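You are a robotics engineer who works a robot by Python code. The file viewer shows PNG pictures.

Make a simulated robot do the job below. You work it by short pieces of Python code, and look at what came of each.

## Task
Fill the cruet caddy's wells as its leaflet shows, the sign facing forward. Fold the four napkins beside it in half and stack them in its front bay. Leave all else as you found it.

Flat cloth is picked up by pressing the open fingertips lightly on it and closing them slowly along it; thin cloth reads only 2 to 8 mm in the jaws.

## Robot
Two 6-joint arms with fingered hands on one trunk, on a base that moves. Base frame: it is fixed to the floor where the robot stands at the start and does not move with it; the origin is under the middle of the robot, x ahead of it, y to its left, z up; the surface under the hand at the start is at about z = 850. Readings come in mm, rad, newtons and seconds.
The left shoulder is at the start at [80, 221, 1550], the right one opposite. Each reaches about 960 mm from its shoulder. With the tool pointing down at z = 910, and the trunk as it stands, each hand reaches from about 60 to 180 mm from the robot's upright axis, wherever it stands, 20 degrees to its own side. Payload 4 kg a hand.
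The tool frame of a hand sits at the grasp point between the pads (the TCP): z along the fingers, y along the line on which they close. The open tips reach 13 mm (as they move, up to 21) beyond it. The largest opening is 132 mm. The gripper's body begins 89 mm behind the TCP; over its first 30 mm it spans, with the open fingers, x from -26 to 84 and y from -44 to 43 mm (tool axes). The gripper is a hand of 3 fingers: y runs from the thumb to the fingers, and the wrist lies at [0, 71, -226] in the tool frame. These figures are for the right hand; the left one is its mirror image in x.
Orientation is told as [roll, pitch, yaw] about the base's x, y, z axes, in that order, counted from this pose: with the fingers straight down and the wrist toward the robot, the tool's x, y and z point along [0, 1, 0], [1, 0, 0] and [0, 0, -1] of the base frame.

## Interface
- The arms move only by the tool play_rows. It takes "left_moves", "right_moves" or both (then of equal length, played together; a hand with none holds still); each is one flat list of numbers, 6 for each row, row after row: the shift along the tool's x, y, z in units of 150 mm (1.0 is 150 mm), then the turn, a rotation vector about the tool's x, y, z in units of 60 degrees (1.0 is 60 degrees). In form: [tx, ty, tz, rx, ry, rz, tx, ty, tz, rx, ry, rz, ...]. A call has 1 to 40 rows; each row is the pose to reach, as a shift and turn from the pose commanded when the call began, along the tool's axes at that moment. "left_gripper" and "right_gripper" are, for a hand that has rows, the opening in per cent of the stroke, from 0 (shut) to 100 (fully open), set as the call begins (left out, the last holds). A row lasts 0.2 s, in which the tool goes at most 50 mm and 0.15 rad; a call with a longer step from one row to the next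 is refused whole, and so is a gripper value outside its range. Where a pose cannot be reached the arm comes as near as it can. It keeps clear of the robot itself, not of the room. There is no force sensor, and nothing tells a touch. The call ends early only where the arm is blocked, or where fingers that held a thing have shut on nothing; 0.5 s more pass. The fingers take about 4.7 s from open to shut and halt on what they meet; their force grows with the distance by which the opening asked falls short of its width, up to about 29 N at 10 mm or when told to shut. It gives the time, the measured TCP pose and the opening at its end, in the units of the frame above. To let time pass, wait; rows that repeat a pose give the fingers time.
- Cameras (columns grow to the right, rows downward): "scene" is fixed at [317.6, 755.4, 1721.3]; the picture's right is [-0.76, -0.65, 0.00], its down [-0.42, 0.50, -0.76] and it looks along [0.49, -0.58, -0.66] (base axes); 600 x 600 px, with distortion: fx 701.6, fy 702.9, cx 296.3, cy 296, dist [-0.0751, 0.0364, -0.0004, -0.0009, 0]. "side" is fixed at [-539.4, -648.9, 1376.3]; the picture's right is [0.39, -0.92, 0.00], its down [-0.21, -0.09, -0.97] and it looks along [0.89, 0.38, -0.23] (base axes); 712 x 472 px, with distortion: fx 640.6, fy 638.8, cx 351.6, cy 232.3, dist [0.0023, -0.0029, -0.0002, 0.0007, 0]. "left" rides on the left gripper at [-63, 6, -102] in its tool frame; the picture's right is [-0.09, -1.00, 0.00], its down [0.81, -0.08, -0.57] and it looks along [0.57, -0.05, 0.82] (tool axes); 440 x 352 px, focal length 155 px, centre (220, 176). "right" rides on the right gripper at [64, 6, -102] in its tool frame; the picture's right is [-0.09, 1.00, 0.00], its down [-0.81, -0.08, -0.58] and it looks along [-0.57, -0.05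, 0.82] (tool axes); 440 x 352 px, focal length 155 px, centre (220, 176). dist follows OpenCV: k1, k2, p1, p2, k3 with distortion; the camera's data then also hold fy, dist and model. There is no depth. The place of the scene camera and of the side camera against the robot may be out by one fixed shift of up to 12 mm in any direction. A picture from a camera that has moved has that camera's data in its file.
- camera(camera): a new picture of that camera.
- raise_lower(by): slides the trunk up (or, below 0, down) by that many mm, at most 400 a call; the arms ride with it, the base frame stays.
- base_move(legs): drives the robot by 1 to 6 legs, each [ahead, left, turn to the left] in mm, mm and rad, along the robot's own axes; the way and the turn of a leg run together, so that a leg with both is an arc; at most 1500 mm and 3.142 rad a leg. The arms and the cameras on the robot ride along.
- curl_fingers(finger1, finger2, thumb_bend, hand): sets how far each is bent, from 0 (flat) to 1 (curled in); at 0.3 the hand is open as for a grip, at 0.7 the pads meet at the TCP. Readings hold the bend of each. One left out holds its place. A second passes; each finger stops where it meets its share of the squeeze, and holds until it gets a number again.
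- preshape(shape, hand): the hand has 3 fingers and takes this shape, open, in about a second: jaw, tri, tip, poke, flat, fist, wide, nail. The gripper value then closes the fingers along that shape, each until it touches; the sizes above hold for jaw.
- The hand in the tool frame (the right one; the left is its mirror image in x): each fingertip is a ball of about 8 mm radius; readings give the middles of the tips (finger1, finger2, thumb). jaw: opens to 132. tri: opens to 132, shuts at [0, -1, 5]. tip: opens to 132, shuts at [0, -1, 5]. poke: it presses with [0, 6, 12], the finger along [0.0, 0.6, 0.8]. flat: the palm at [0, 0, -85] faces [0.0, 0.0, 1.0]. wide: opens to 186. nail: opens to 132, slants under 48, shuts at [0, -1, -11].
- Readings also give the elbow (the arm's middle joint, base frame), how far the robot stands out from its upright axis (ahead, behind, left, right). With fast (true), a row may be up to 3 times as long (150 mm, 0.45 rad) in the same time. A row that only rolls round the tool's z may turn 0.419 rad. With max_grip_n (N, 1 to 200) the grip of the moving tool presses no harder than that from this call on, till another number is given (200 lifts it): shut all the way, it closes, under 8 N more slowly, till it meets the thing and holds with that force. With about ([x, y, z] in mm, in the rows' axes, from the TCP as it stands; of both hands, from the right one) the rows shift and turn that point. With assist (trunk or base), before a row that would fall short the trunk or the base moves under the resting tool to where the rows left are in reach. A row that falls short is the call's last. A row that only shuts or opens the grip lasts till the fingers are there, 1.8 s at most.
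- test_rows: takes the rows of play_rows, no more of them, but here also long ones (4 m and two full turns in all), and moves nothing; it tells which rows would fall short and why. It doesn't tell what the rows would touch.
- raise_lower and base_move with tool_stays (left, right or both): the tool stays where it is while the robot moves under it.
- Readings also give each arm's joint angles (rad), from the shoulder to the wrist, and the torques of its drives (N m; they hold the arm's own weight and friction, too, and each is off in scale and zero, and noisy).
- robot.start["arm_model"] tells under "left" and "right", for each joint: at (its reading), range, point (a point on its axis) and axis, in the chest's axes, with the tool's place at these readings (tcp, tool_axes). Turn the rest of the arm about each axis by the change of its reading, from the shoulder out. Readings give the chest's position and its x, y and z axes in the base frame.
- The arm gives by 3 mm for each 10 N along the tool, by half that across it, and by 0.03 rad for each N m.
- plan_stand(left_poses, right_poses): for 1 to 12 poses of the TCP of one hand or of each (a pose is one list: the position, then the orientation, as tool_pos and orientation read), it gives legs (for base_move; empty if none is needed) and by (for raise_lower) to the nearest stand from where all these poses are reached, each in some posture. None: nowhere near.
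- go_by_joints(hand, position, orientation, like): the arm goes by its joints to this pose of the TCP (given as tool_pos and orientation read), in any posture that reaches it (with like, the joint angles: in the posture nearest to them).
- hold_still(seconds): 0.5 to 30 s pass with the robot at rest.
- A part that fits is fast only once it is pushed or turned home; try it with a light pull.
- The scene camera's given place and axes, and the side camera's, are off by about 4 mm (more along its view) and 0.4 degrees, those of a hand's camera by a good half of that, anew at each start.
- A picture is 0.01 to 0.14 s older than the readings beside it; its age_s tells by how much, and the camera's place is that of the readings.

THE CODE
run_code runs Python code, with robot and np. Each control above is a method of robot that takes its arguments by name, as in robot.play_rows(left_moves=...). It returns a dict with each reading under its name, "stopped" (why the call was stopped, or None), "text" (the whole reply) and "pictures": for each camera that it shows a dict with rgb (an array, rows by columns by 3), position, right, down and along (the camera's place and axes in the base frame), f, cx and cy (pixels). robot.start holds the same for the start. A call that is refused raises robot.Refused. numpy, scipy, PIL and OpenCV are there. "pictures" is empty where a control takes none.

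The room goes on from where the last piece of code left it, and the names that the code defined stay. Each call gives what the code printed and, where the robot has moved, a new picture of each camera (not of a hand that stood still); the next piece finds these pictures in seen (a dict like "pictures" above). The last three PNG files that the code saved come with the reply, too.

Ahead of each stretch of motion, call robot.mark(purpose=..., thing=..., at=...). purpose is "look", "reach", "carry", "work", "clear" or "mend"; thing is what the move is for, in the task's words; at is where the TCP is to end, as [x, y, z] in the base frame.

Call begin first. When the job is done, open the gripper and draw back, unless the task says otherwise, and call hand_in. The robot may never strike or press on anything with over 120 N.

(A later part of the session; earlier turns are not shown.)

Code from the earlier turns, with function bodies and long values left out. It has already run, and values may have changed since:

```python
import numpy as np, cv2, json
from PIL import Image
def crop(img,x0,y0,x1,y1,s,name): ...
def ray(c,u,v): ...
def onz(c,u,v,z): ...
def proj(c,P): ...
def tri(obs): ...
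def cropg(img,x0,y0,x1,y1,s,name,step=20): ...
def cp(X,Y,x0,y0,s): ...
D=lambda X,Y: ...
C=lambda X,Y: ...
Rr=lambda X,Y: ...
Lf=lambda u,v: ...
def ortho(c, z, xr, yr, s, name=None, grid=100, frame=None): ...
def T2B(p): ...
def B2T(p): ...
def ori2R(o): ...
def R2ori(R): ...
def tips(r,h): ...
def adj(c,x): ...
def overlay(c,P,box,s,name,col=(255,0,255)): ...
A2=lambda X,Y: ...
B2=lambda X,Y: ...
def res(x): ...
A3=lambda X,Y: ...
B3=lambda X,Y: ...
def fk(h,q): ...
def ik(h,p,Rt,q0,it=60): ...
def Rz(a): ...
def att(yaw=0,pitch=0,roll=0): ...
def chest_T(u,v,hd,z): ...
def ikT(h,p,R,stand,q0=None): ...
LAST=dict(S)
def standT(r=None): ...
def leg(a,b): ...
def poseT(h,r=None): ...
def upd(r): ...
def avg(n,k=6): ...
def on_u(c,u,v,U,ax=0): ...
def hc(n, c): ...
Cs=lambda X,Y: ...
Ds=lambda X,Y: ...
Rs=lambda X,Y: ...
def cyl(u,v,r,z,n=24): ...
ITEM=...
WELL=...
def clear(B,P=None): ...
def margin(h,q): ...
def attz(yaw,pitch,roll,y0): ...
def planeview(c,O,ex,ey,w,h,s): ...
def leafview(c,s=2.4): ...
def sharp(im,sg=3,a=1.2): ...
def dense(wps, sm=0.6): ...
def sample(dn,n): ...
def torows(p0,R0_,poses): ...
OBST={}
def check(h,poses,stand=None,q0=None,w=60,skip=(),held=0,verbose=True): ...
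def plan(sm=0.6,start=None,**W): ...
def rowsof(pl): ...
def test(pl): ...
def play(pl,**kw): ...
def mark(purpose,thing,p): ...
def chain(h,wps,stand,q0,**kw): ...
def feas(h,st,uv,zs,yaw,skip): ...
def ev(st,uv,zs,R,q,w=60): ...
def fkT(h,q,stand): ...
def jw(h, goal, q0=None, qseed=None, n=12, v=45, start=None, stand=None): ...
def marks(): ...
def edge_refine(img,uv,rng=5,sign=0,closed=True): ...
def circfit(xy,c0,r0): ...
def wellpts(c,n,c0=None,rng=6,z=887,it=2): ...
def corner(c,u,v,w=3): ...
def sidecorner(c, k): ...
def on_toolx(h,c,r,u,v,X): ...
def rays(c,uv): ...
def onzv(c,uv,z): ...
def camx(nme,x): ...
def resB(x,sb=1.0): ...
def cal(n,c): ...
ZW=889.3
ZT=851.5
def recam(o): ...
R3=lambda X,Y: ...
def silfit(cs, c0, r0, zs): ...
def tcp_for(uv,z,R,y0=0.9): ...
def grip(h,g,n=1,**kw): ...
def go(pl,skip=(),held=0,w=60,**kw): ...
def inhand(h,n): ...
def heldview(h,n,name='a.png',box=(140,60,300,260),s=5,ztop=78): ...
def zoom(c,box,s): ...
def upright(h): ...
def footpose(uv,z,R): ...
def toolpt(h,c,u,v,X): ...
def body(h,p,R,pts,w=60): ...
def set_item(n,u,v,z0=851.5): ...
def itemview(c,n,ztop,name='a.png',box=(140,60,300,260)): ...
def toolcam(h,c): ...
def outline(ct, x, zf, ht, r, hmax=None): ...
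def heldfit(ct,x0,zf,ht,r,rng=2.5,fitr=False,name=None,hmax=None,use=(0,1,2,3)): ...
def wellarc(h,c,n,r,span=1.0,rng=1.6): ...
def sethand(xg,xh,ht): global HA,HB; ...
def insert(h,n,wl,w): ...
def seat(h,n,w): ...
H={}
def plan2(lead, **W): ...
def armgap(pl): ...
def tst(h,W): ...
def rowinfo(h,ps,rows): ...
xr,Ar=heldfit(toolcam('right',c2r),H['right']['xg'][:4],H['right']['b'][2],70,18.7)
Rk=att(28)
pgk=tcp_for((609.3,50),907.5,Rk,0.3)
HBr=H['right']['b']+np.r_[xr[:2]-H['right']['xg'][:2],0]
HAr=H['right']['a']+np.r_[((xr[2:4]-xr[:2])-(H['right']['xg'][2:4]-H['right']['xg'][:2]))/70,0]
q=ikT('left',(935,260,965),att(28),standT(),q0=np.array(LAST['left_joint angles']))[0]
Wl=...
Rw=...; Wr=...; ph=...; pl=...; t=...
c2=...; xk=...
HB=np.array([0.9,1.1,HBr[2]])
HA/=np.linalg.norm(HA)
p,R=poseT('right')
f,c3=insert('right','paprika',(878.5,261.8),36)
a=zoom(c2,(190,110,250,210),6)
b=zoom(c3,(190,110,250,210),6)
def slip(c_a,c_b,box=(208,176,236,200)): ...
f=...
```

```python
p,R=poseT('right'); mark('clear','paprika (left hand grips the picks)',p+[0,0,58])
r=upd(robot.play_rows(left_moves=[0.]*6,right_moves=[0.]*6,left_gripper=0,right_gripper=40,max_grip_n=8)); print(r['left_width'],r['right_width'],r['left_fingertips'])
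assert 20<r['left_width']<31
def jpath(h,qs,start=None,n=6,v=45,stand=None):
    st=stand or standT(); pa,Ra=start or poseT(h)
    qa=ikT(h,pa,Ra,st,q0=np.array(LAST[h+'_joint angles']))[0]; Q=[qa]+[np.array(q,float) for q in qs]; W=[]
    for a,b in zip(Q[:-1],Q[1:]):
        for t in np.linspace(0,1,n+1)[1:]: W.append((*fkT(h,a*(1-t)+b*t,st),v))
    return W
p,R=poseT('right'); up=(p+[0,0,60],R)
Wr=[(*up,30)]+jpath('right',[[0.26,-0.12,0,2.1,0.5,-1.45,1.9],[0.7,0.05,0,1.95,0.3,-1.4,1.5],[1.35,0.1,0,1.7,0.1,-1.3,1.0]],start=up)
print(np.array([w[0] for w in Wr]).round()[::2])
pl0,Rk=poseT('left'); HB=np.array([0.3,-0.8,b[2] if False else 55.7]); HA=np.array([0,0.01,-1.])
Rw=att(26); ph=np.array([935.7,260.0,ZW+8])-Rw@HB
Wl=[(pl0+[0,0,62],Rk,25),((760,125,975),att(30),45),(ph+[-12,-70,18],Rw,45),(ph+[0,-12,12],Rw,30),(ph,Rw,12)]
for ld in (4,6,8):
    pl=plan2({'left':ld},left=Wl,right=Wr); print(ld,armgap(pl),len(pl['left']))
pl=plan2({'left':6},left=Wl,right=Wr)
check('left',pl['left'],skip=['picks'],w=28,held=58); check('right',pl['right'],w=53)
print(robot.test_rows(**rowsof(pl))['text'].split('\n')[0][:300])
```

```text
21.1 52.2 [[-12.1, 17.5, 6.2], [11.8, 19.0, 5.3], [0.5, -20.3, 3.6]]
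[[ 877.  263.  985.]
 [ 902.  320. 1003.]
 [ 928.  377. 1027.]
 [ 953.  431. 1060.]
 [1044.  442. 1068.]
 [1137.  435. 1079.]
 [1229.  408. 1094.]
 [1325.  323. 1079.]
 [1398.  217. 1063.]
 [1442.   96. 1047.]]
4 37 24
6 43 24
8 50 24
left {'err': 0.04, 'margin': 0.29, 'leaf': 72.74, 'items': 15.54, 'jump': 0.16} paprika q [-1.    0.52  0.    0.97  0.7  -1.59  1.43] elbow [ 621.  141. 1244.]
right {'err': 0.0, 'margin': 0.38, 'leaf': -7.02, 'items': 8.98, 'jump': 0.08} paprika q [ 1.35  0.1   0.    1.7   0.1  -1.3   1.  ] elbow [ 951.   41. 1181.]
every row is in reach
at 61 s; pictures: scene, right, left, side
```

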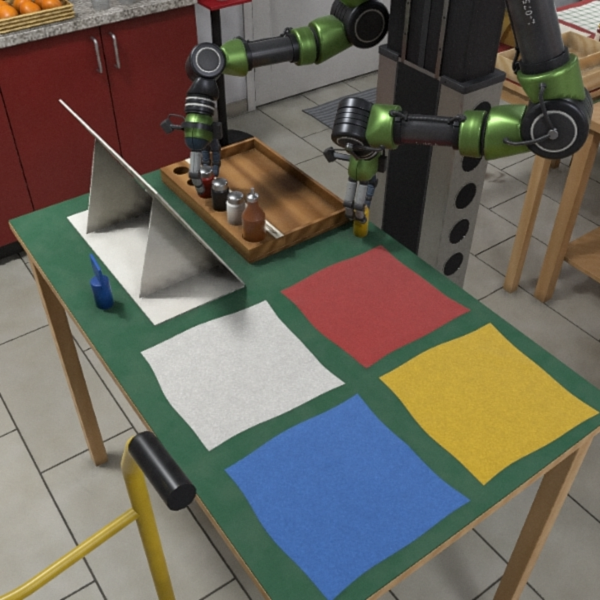

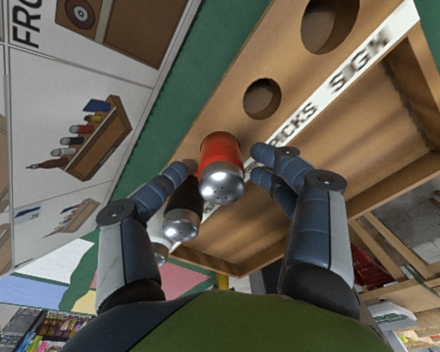

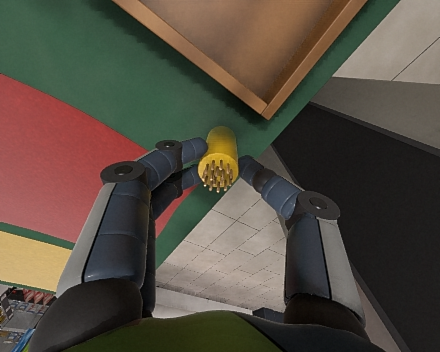

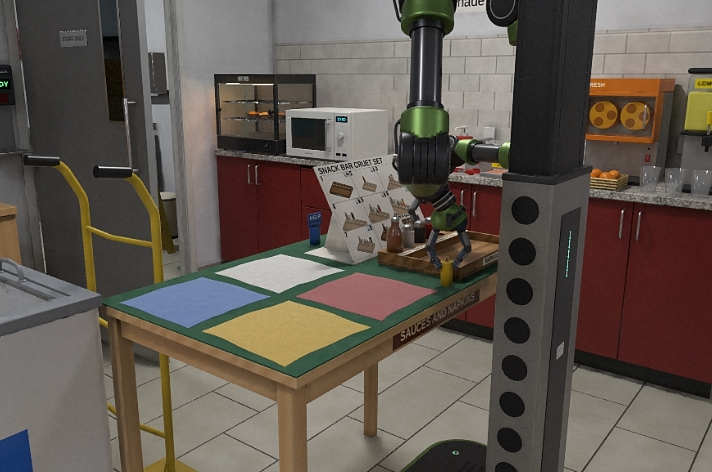

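```python
good=None
for qs in ([[0.26,-0.27,0,2.2,0.65,-1.85,1.9],[0.65,-0.15,0,2.1,0.5,-1.85,1.6],[1.25,-0.05,0,1.85,0.2,-1.6,1.0]],
           [[0.24,-0.22,0,2.25,0.65,-1.88,1.9],[0.65,-0.08,0,2.15,0.5,-1.88,1.6],[1.25,0.0,0,1.85,0.2,-1.6,1.0]]):
    Wr=[(*up,30)]+jpath('right',qs,start=up); print(np.array([w[0] for w in Wr]).round()[::3].tolist())
    pl=plan2({'left':7},left=Wl,right=Wr); g=armgap(pl); print(g,len(pl['left']))
    q,w=check('right',pl['right'],w=53)
    t=robot.test_rows(**rowsof(pl))['text'].split('\n')[0][:300]; print(t)
    if 'every' in t and w['leaf']>35 and g>30: good=pl; break
if good:
    mark('carry','picks (right arm swings aside)',ph-[0,0,34])
    play(good); del OBST['picks']
    c2=cal('left',avg('left',3)); xh,Ah=heldfit(toolcam('left',c2),[0.3,-1,0,0],HB[2],63,14.7,name='a.png'); print(xk,xh)
    print(wellarc('left',c2,'picks',15.9,rng=2.2),WELL['picks'], wellpts(c2,'sign',z=ZW,rng=2.5)[1])
```

```text
[[877.0, 263.0, 985.0], [882.0, 279.0, 1007.0], [892.0, 292.0, 1034.0], [976.0, 312.0, 1031.0], [1066.0, 308.0, 1032.0], [1206.0, 253.0, 1012.0], [1319.0, 141.0, 1000.0]]
56 23
right {'err': 0.01, 'margin': 0.15, 'leaf': 71.4, 'items': 8.98, 'jump': 0.14} paprika q [ 1.25 -0.05  0.    1.85  0.2  -1.6   1.  ] elbow [ 896.   31. 1174.]
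every row is in reach
left 23 rows; at [935.2 260.3 952. ] err [-0.4 -0.5 -1. ] rot [-0.41 -0.07 -0.15] w 21.4
right 23 rows; at [1318.8  139.8 1000.2] err [-0.1 -0.8  0.1] rot [-0.05 -0.03 -0.3 ] w 52.4
[ 0.67 -2.01 -0.75 -1.42 14.95] [ 0.89 -2.18 -0.63  0.54 14.7 ]
(array([936.54, 260.01]), 25, np.float64(0.11168366896308193)) (np.float64(934.8977014195074), np.float64(261.7485420840736)) [997.06 259.87  18.17]
at 67 s; pictures: scene, right, left, side, a.png
```

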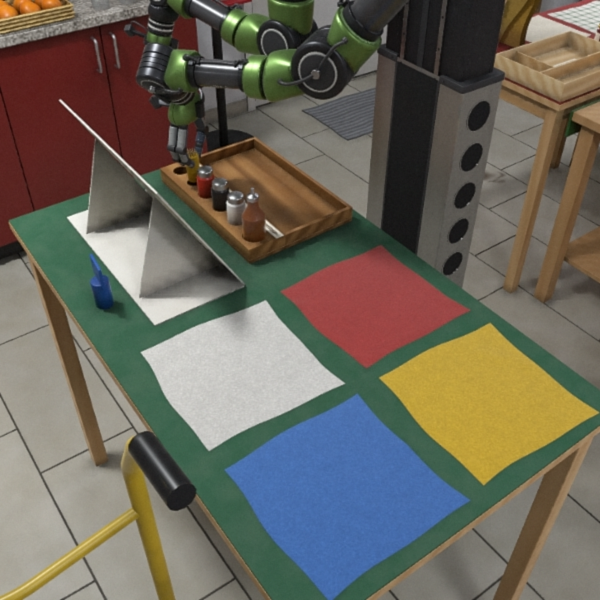

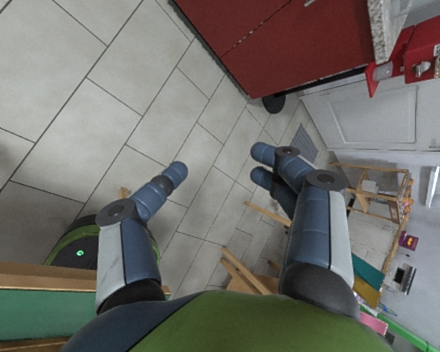

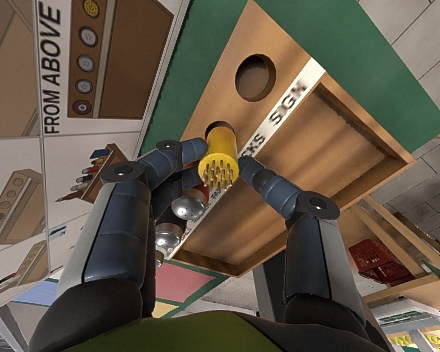

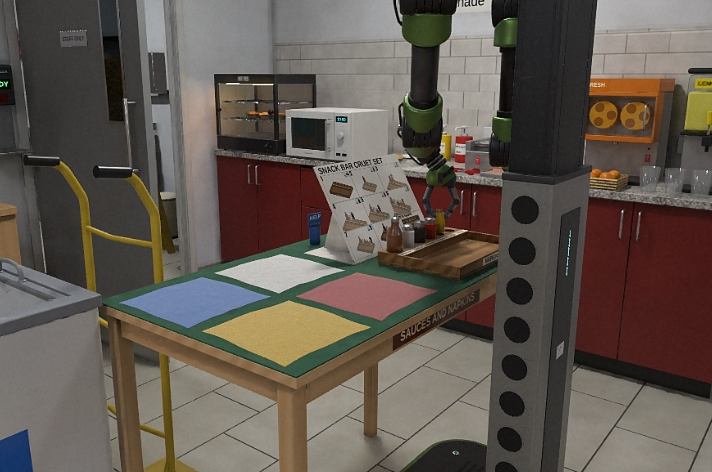

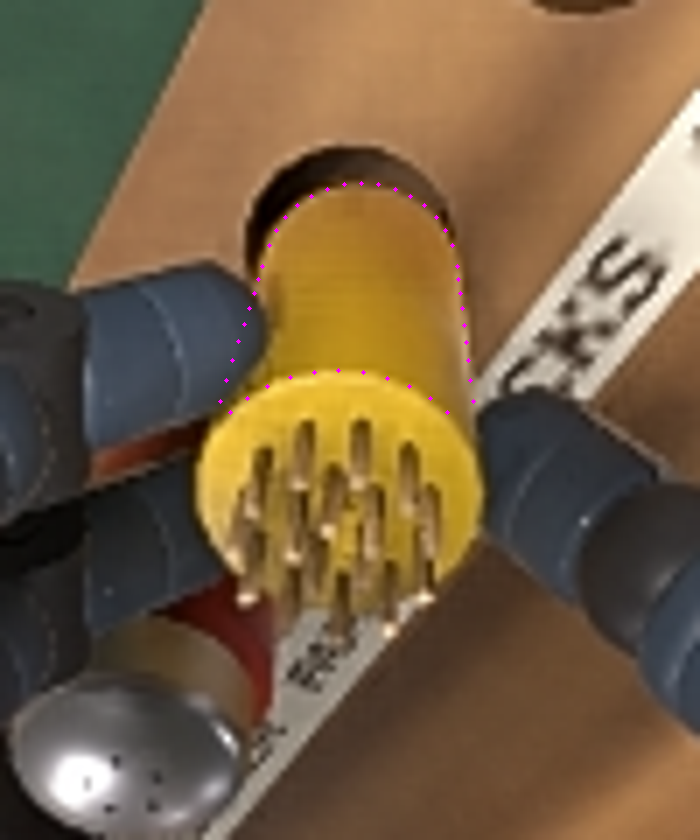

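```python
HB=np.array([0.75,-2.15,55.7]); HA=np.array([-0.003,0.009+0.033,-1.]); HA/=np.linalg.norm(HA)
p,R=poseT('left'); print(p+R@HB)
f,c3=insert('left','picks',(936.4,260.0),26)
a=zoom(c2,(190,110,250,210),6); b=zoom(c3,(190,110,250,210),6); Image.fromarray(np.hstack([a,b])).save('a.png')
sl=slip(c2,c3,(203,158,235,185)); print(sl)
if f[2]<885.5 and np.abs(sl[0]).max()<1.5: f=seat('left','picks',26)
```

```text
[935.58 257.67 896.32]
left {'err': 0.02, 'margin': 0.43, 'leaf': 75.15, 'items': 15.14, 'jump': 0.03} paprika q [-1.02  0.53  0.    0.93  0.66 -1.54  1.42] elbow [ 624.  139. 1245.]
left 4 rows; at [937.4 259.5 939.5] err [ 0.4 -0.5 -0.2] rot [-0.23 -0.05 -0.  ] w 21.4
foot [936.85 259.23 883.76]
(array([0., 0.]), 0.9579834938049316)
left {'err': 0.02, 'margin': 0.48, 'leaf': 64.36, 'items': 12.32, 'jump': 0.04} paprika q [-1.02  0.55  0.    0.81  0.66 -1.47  1.36] elbow [ 632.  143. 1251.]
left 5 rows; at [937.8 259.9 918.5] err [0.4 0.3 1.2] rot [-0.  0. -0.] w 21.4
seated foot [937.29 259.55 862.76]
at 69 s; pictures: scene, left, side, a.png
```

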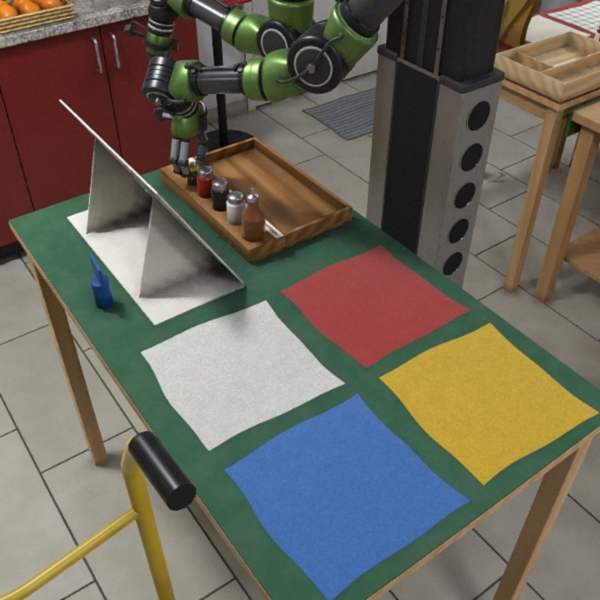

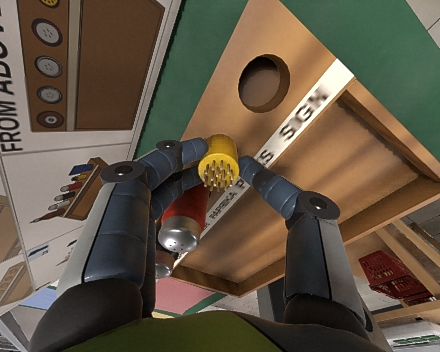

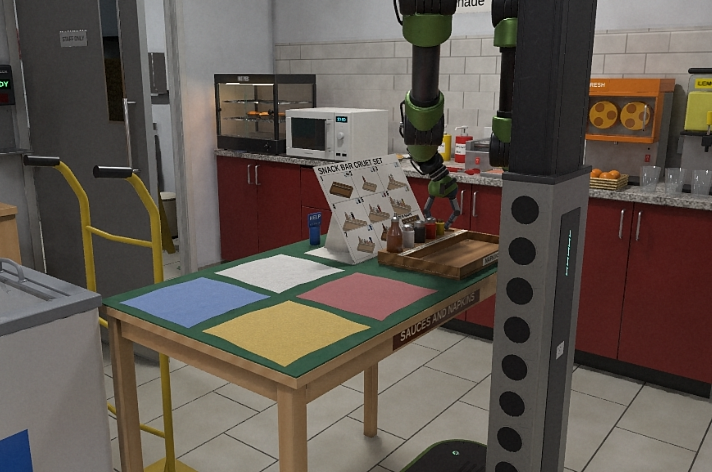

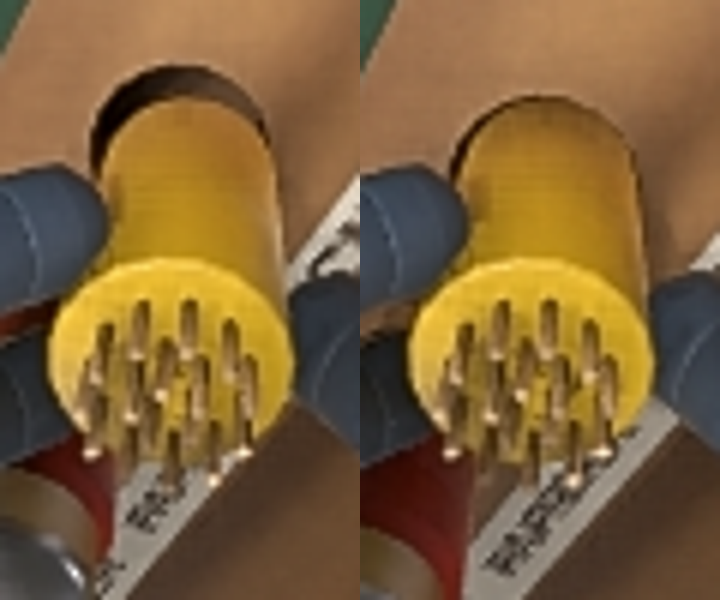

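```python
cropg(CGl0['rgb'] if False else H and seen['side']['rgb'],300,205,335,250,14,'a.png',10)
st=standT(); out=[]
for sz in (1550,1520,1490):
  for pit in (0,4,8,12,16):
    for roll in (0,12,24,36):
        R=attz(0,pit,roll,-5.8); q=np.array([-.4,.8,0,.6,.3,-1.7,.3]); m=9; cl=999; el=9
        for dz,du in ((0,0),(22,0),(22,-60)):
            p=np.array([711+du,578.5,937+dz]); q,e,pts=ikT('left',p,R,(*st[:3],sz),q0=q)
            if e>0.5: m=-1;break
            m=min(m,2.007+q[5]); el=min(el,q[3]); cl=min(cl,clear(body('left',p,R,pts,30)))
        if m>0: print(sz,pit,roll,'wrist margin',round(m,2),'elbow',round(el,2),'leaf',round(cl))
```

```text
1550 16 12 wrist margin 0.2 elbow 0.23 leaf 26
1550 16 24 wrist margin 0.22 elbow 0.32 leaf 29
1520 12 12 wrist margin 0.08 elbow 0.31 leaf 32
1520 12 24 wrist margin 0.1 elbow 0.39 leaf 33
1520 16 0 wrist margin 0.08 elbow 0.44 leaf 23
1520 16 12 wrist margin 0.1 elbow 0.62 leaf 26
1520 16 24 wrist margin 0.12 elbow 0.65 leaf 29
1520 16 36 wrist margin 0.16 elbow 0.54 leaf 28
1490 12 24 wrist margin 0.01 elbow 0.66 leaf 33
1490 12 36 wrist margin 0.04 elbow 0.57 leaf 32
1490 16 12 wrist margin 0.0 elbow 0.79 leaf 26
1490 16 24 wrist margin 0.03 elbow 0.81 leaf 22
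1490 16 36 wrist margin 0.07 elbow 0.75 leaf 27
at 69 s; pictures: a.png
```

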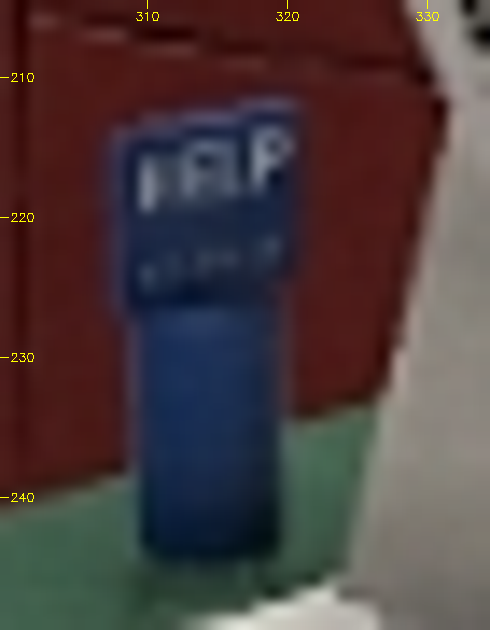

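```python
p,R=poseT('left'); mark('clear','picks',p+[0,0,55])
grip('left',32)
st2=(*standT()[:3],1522); p,R=poseT('left')
Rg=attz(0,14,15,-5.8); pgs=np.array([711,578.7,937.])
Win=[((850,300,1015),att(40,10),45),((690,325,1040),att(45,18),45),((545,340,1020),att(45,22),45),((490,440,985),att(35,22),45),((500,570,960),att(12,22,8),45),((600,586,950),attz(0,17,15,-5.8),45)]
st_up=(p+[0,0,58],R)
def simcheck(h,W,start,stand,**kw):
    ps=plan(start={h:start},**{h:W})[h]; q=ikT(h,*start,stand,q0=np.array(LAST[h+'_joint angles']))[0]
    q_=q.copy(); info=[]
    for p,R in ps:
        q_,e,pts=ikT(h,p,R,stand,q0=q_); info.append((round(e),round(float(margin(h,q_)),2),round(clear(body(h,p,R,pts,40)))))
    print(len(ps),info); return check(h,ps,stand,q,**kw)
simcheck('left',Win+[(pgs,Rg,25)],st_up,st2,w=40)
Wout=[(pgs+[0,0,20],Rg,15),((600,588,960),attz(0,18,15,-5.8),40),((500,570,975),att(12,22,10),45),((490,440,1000),att(35,22,10),45),((545,335,1050),att(45,24,10),45),((690,325,1085),att(35,24,15),45),((850,310,1065),att(15,20,15),45),((997,268,1005),att(0,14,15),40),((997,260,985),att(0,14,15),20)]
simcheck('left',Wout,(pgs,Rg),st2,w=10,skip=['sign'],held=88); None
```

```text
left width 41.7 [[-12.9, 29.0, 6.3], [11.8, 29.3, 5.2], [-0.2, -30.5, 4.2]] [0.57, 0.57, 0.57] [937.7 259.7 917.6]
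24 [(0, 0.3, 88), (0, 0.28, 85), (0, 0.26, 81), (0, 0.23, 78), (0, 0.19, 77), (0, 0.16, 75), (0, 0.13, 72), (0, 0.11, 67), (0, 0.08, 62), (0, 0.05, 71), (0, 0.01, 75), (7, 0.0, 60), (11, 0.0, 45), (10, 0.0, 38), (3, 0.0, 46), (0, 0.03, 61), (0, 0.06, 60), (0, 0.08, 49), (0, 0.11, 41), (0, 0.15, 38), (0, 0.18, 39), (0, 0.23, 35), (0, 0.28, 30), (0, 0.3, 30)]
left {'err': 10.64, 'margin': 0.0, 'leaf': 29.75, 'items': 13.96, 'jump': 0.19} sign q [-0.36  0.8   0.    0.51  0.35 -1.7   0.17] elbow [ 539.  298. 1288.]
27 [(0, 0.28, 32), (0, 0.22, 34), (0, 0.16, 32), (0, 0.12, 32), (0, 0.08, 36), (0, 0.05, 50), (0, 0.02, 57), (7, 0.0, 56), (18, 0.0, 49), (22, 0.0, 57), (21, 0.0, 71), (14, 0.0, 77), (2, 0.0, 89), (0, 0.05, 86), (0, 0.09, 82), (0, 0.12, 88), (0, 0.14, 93), (0, 0.14, 96), (0, 0.14, 97), (0, 0.13, 98), (0, 0.14, 99), (0, 0.17, 100), (0, 0.21, 101), (0, 0.25, 102), (0, 0.3, 102), (0, 0.34, 101), (0, 0.35, 100)]
left {'err': 22.2, 'margin': 0.0, 'leaf': 31.87, 'items': -0.21, 'jump': 0.19} picks q [-1.11  0.51  0.    1.17  0.52 -1.65  1.09] elbow [ 629.  119. 1213.]
at 70 s; pictures: scene, left, side
```

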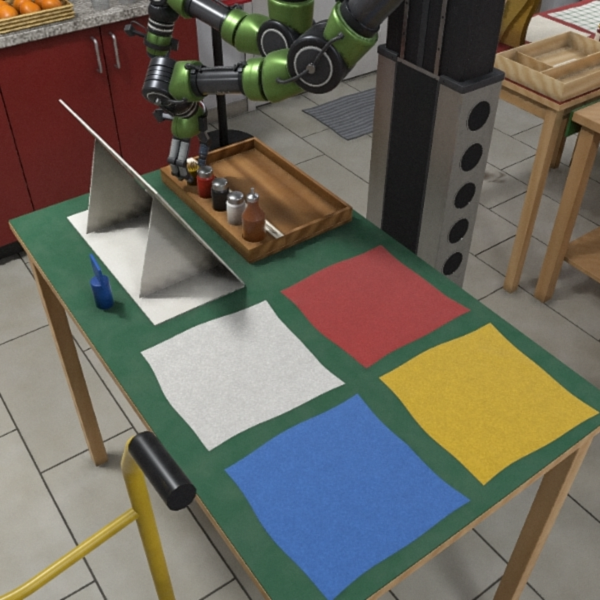

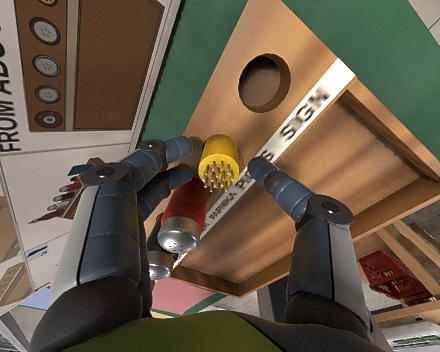

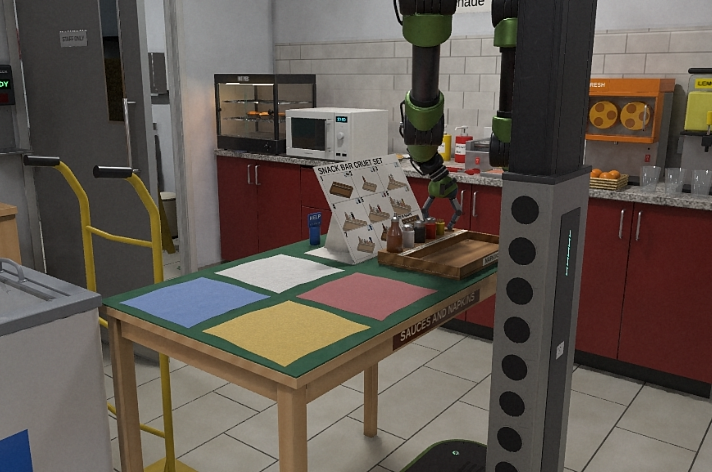

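```python
st=standT(); Rg=attz(0,16,20,-5.8); pgs=np.array([711,578.7,938.])
Win=[(*st_up,30),((850,300,1015),att(40,10),45),((690,325,1040),att(48,20),45),((545,340,1020),att(48,25),45),((490,440,985),att(38,25,5),45),((500,570,960),att(12,24,12),45),((600,586,950),attz(0,19,20,-5.8),45),((655,583,943),Rg,35)]
simcheck('left',Win+[(pgs,Rg,25)],poseT('left'),st,w=41)
Wout=[(pgs+[0,0,18],Rg,15),((600,590,962),attz(0,19,20,-5.8),40),((500,570,975),att(12,25,15),45),((490,440,1000),att(35,28,12),45),((545,335,1050),att(45,30,12),45),((690,325,1090),att(35,28,15),45),((850,305,1075),att(15,22,20),45),((990,270,1050),att(0,16,20),40),((997,260,988),att(0,16,20),25)]
simcheck('left',Wout,(pgs,Rg),st,w=10,skip=['sign'],held=88)
print(robot.test_rows(**rowsof(plan(left=Win+[(pgs,Rg,25)])))['text'].split('\n')[0][:300])
```

```text
25 [(0, 0.51, 65), (0, 0.44, 77), (0, 0.37, 86), (0, 0.34, 85), (0, 0.32, 81), (0, 0.3, 78), (0, 0.28, 77), (0, 0.27, 75), (0, 0.26, 73), (0, 0.25, 67), (0, 0.23, 64), (0, 0.2, 76), (0, 0.16, 70), (0, 0.12, 64), (0, 0.1, 54), (0, 0.09, 48), (0, 0.11, 55), (0, 0.14, 64), (0, 0.17, 58), (0, 0.2, 51), (0, 0.25, 42), (0, 0.3, 41), (0, 0.36, 35), (0, 0.39, 28), (0, 0.33, 28)]
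left {'err': 0.05, 'margin': 0.09, 'leaf': 28.12, 'items': 6.47, 'jump': 0.21} picks q [-0.33  0.82  0.    0.37  0.41 -1.55  0.07] elbow [ 533.  306. 1323.]
27 [(0, 0.41, 30), (0, 0.33, 33), (0, 0.27, 32), (0, 0.22, 34), (0, 0.18, 46), (0, 0.14, 53), (0, 0.12, 60), (0, 0.09, 57), (0, 0.08, 57), (0, 0.09, 72), (0, 0.11, 75), (0, 0.15, 81), (0, 0.21, 91), (0, 0.25, 85), (0, 0.27, 89), (0, 0.27, 96), (0, 0.27, 101), (0, 0.27, 104), (0, 0.26, 106), (0, 0.26, 109), (0, 0.27, 113), (0, 0.28, 117), (0, 0.3, 120), (0, 0.34, 119), (0, 0.4, 112), (0, 0.46, 104), (0, 0.48, 101)]
left {'err': 0.04, 'margin': 0.08, 'leaf': 32.31, 'items': 19.9, 'jump': 0.2} picks q [-1.11  0.44  0.    1.19  0.53 -1.53  1.03] elbow [ 610.  110. 1227.]
every row is in reach
at 70 s; pictures: scene, side
```

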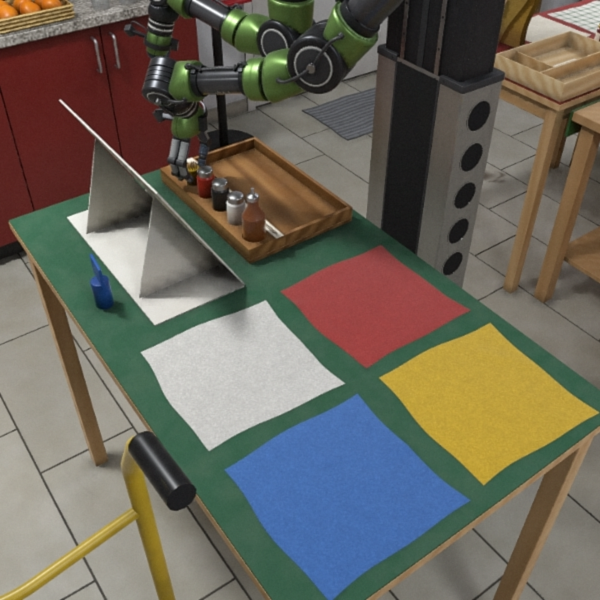

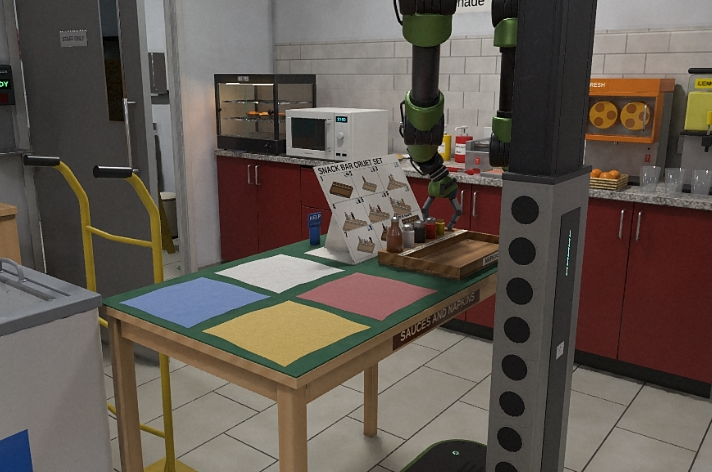

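```python
Win[-1]=((648,584,944),Rg,30)
mark('reach','sign',pgs)
go(plan(left=Win),w=41)
cs=cal('left',avg('left',4))
PL=lambda u,v,yaw,z0=908,z1=951,hw=27.5,t=2.5:T2B([[u+a*np.cos(yaw)-b*np.sin(yaw),v+a*np.sin(yaw)+b*np.cos(yaw),z] for a in (-hw,hw) for b in (-t,t) for z in (z0,z1)])
overlay(cs,np.vstack([cyl(*ITEM['sign'],15.8,z) for z in (ZT,908)]+[PL(*ITEM['sign'],np.radians(-5.8))]),(150,20,300,190),6,'a.png'); print(standT())
```

```text
left {'err': 0.04, 'margin': 0.09, 'leaf': 41.37, 'items': 6.59, 'jump': 0.21} picks q [-0.23  0.69  0.    0.63  0.37 -1.72  0.03] elbow [ 496.  284. 1286.]
left 23 rows; at [646.9 583.6 946.1] err [-1.1 -0.4  2.1] rot [0.57 0.05 0.22] w 42.0
(np.float64(657.4257354718633), np.float64(-60.11041789307084), np.float64(90.239612075321), 1549.6)
at 75 s; pictures: scene, left, side, a.png
```

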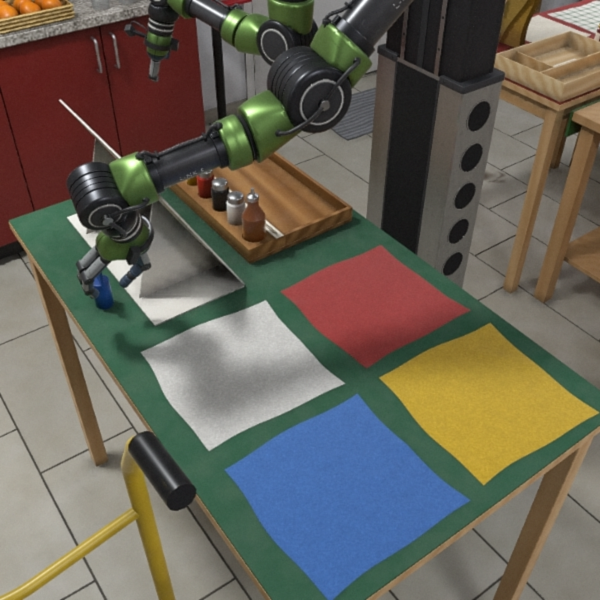

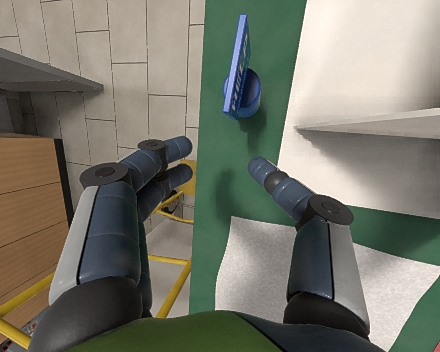

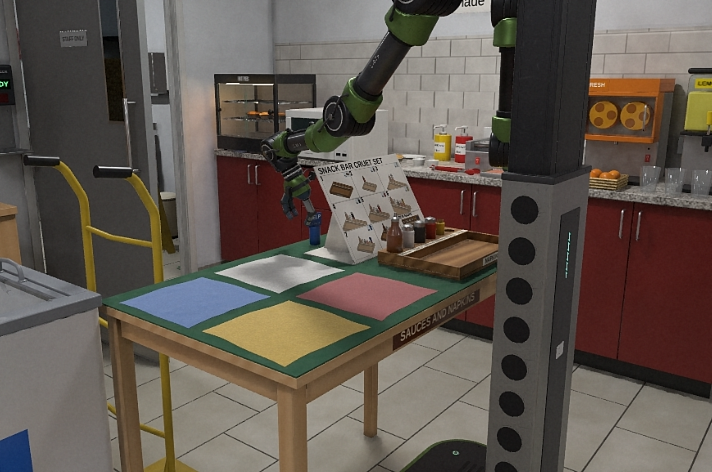

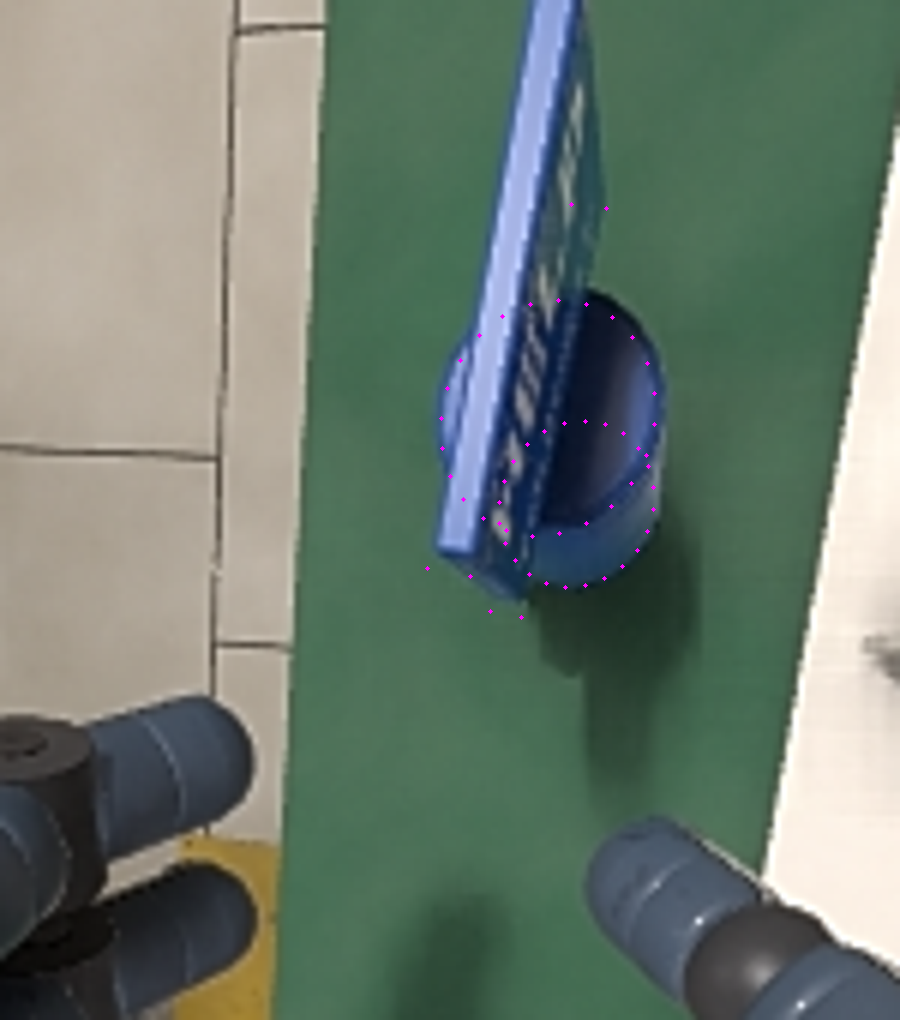

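```python
cropg(cs['rgb'],215,5,270,125,8,'b.png',10)
e=onzv(cs,np.array([cp(459,550,150,20,6),cp(551,5,150,20,6),(243.2,14.5)]),951); print(e,np.degrees(np.arctan2(*(e[1]-e[0])[::-1])))
uv,_=edge_refine(cs['rgb'],proj(cs,cyl(712,579,16,908,48)),2.5); print(circfit(onzv(cs,uv,908),(712,579),16)[0])
yawp=np.degrees(np.arctan2(*(e[1]-e[0])[::-1])); ctr=(e[0]+e[2])/2; print(ctr)
Rg=attz(0,16,20,yawp); pgs=np.array([*ctr,934.])-Rg@[0,-0.4,4.5]
assert np.linalg.norm(ctr-[711,579])<4 and abs(yawp+5.8)<4
go(plan(sm=0.5,left=[(pgs,Rg,18)]),w=41)
cs2=cal('left',avg('left',4))
overlay(cs2,np.vstack([cyl(*ctr,16,z) for z in (ZT,908)]+[PL(*ctr,np.radians(yawp),hw=27)]),(150,80,310,230),6,'a.png'); print(standT())
```

```text
[[686.   580.86]
 [735.67 576.76]
 [738.45 576.07]] -4.718648785052631
[712.   578.26  16.27]
[712.22 578.46]
left {'err': 0.01, 'margin': 0.29, 'leaf': 27.09, 'items': 14.99, 'jump': 0.08} sign q [-0.33  0.79  0.    0.43  0.42 -1.58  0.1 ] elbow [ 531.  298. 1313.]
left 5 rows; at [711.1 578.2 938.1] err [ 0.4  0.5 -0.1] rot [-0.12  0.16 -0.37] w 42.0
(np.float64(657.4257354718633), np.float64(-60.11041789307084), np.float64(90.239612075321), 1549.5)
at 77 s; pictures: scene, left, side, b.png, a.png
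```

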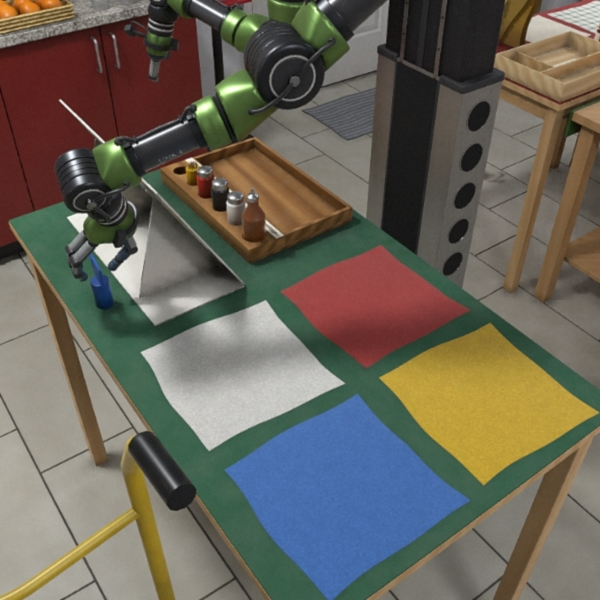

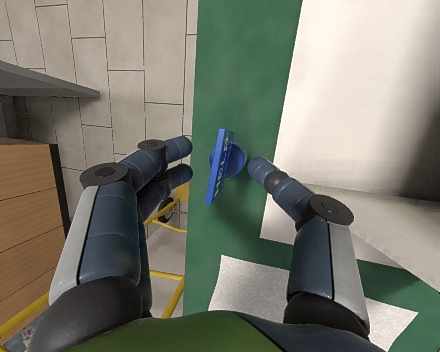

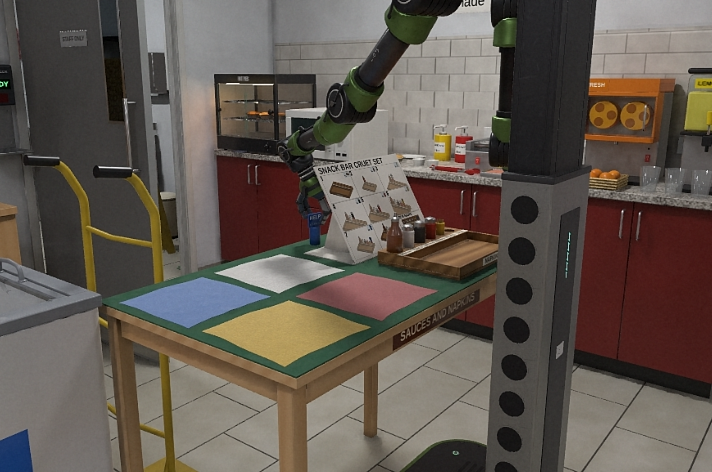

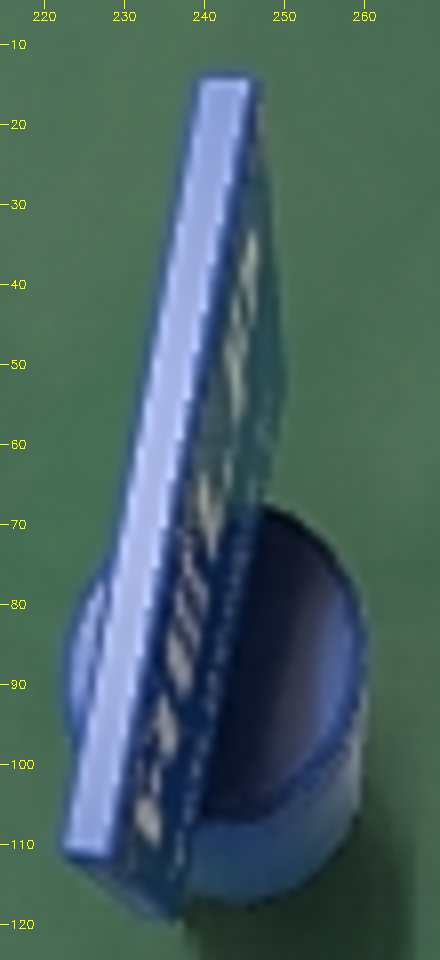

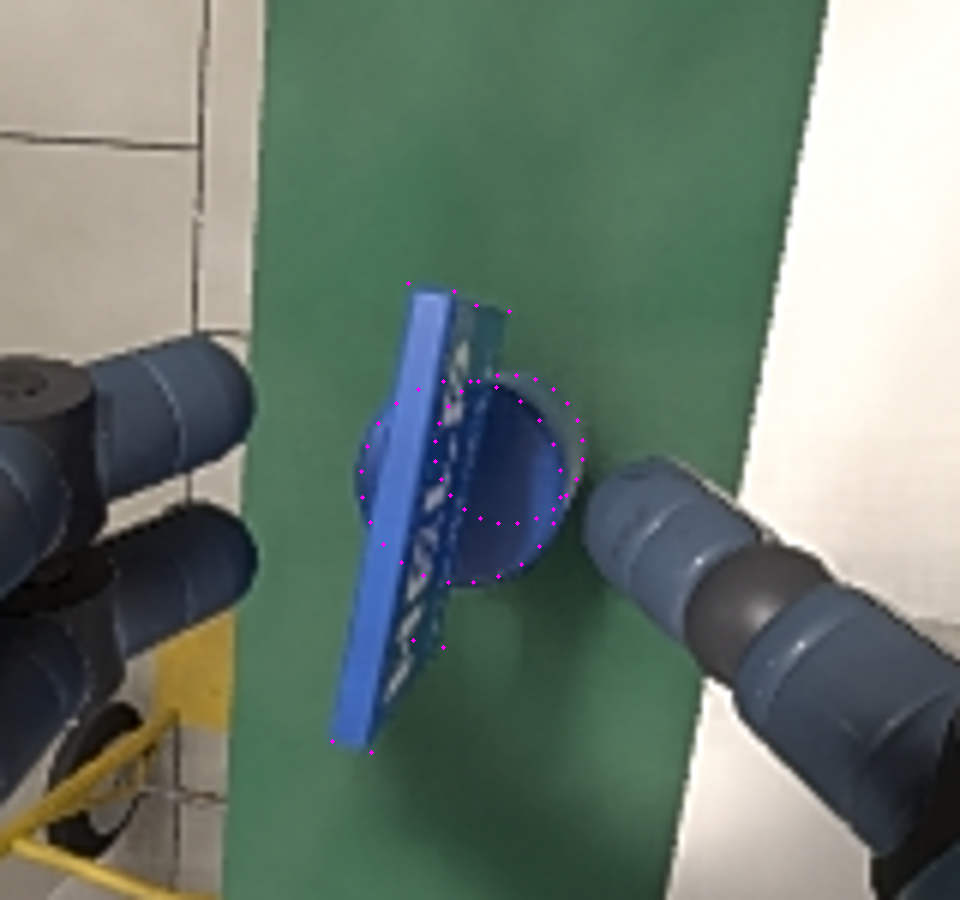

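```python
PS0,RS0=poseT('left')
r=grip('left',0,max_grip_n=10)
cs3=cal('left',avg('left',4))
overlay(cs3,np.vstack([cyl(*ctr,16,z) for z in (ZT,908)]+[PL(*ctr,np.radians(yawp),hw=27)]),(150,80,310,230),6,'a.png')
cropg(avg('side',4)['rgb'],280,175,345,255,10,'b.png',10)
```

```text
left width 1.4 [[-12.0, 7.5, 5.1], [11.6, 7.8, 4.7], [0.3, -10.2, 4.5]] [0.7, 0.7, 0.69] [710.8 577.9 937.9]
at 79 s; pictures: scene, left, side, a.png, b.png
```

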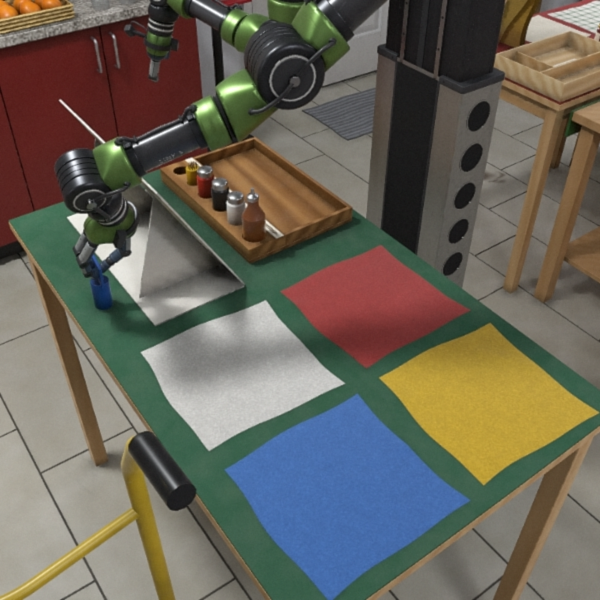

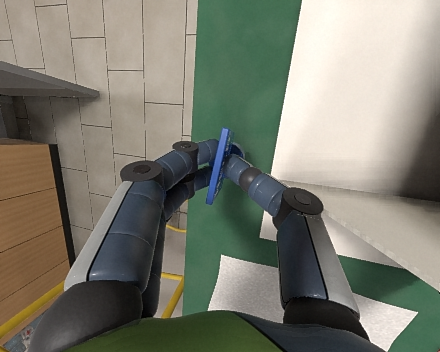

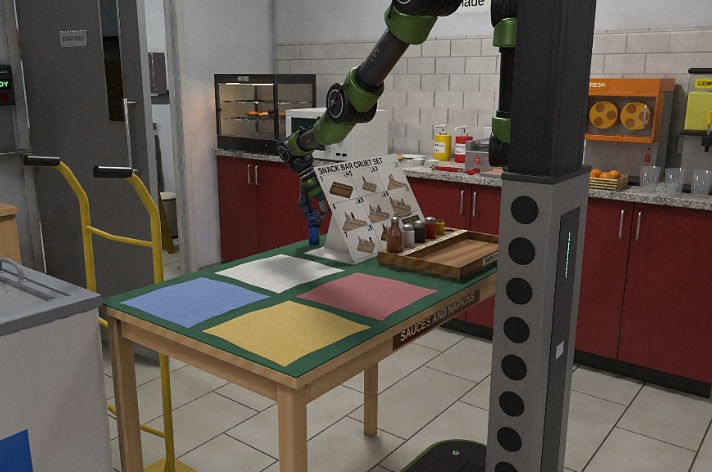

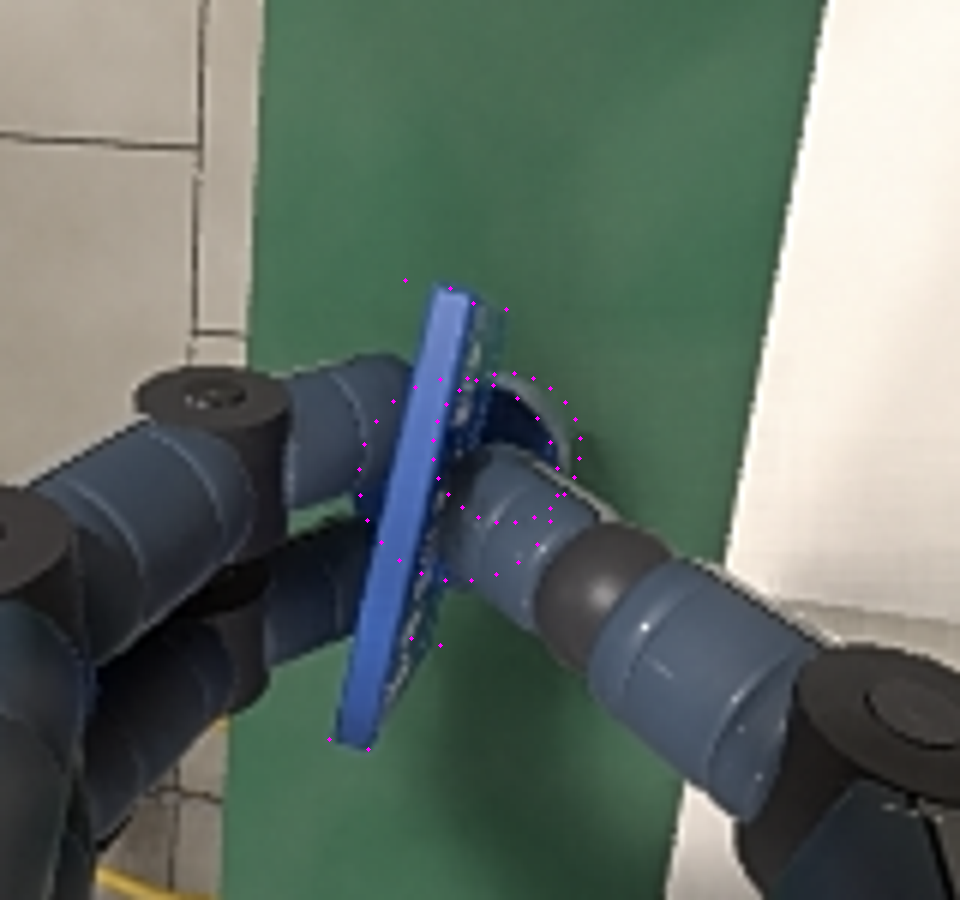

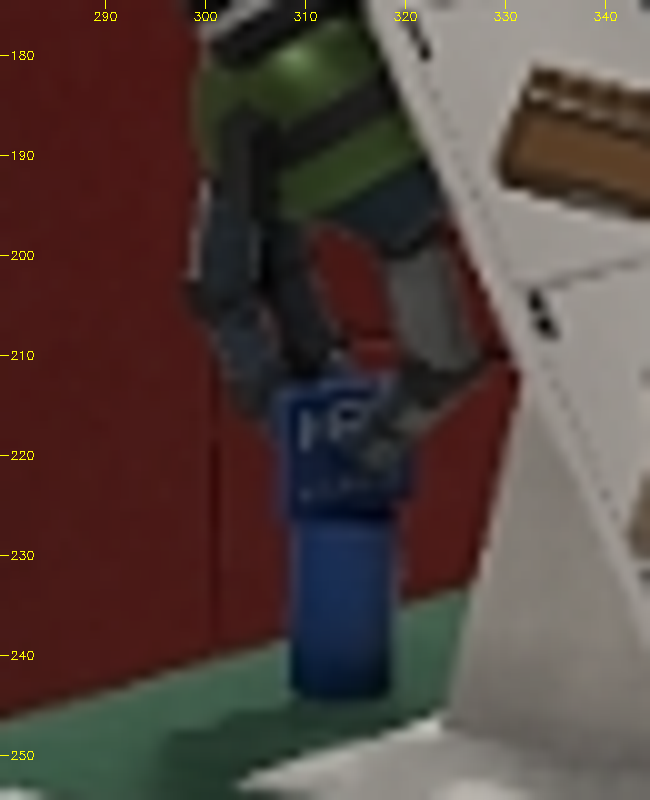

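```python
p,R=poseT('left'); FOOT=RS0.T@(np.array([712,578.3,ZT])-PS0); Rw=attz(0,16,20,1.0); WS=np.array([997.0,259.9]); ph=np.array([*WS,ZW+14])-Rw@FOOT; print(FOOT,ph)
Wout=[(p+[0,0,20],R,15),((600,590,964),attz(0,19,20,-5.8),40),((500,570,977),att(12,25,15),42),((490,440,1002),att(35,28,12),42),((545,335,1052),att(45,30,12),42),((690,325,1092),att(35,28,15),42),((850,305,1078),att(15,22,20),42),(ph+[-4,8,62],Rw,40),(ph+[0,0,15],Rw,25),(ph,Rw,12)]
mark('carry','sign',ph-[0,0,40])
pl=plan(left=Wout); print(armgap(pl))
go(pl,w=10,skip=['sign'],held=88); del OBST['sign']
cs4=cal('left',avg('left',4))
overlay(cs4,cyl(*WS,17.8,ZW,36),(150,80,310,230),6,'a.png')
sdh=cal('side',avg('side',6)); sch=cal('scene',avg('scene',6))
cropg(sdh['rgb'],420,170,480,245,12,'b.png',10); cropg(sch['rgb'],145,100,225,190,11,'c.png',10)
```

```text
[ 28.55 -22.19  78.7 ] [995.87 259.52 989.9 ]
84
left {'err': 0.04, 'margin': 0.08, 'leaf': 30.6, 'items': 19.58, 'jump': 0.19} picks q [-1.11  0.43  0.    1.2   0.53 -1.53  1.05] elbow [ 608.  109. 1226.]
left 29 rows; at [997.1 260.4 990.7] err [1.2 0.9 0.8] rot [-0.11 -0.07  0.38] w 1.2
at 85 s; pictures: scene, left, side, a.png, b.png, c.png
```

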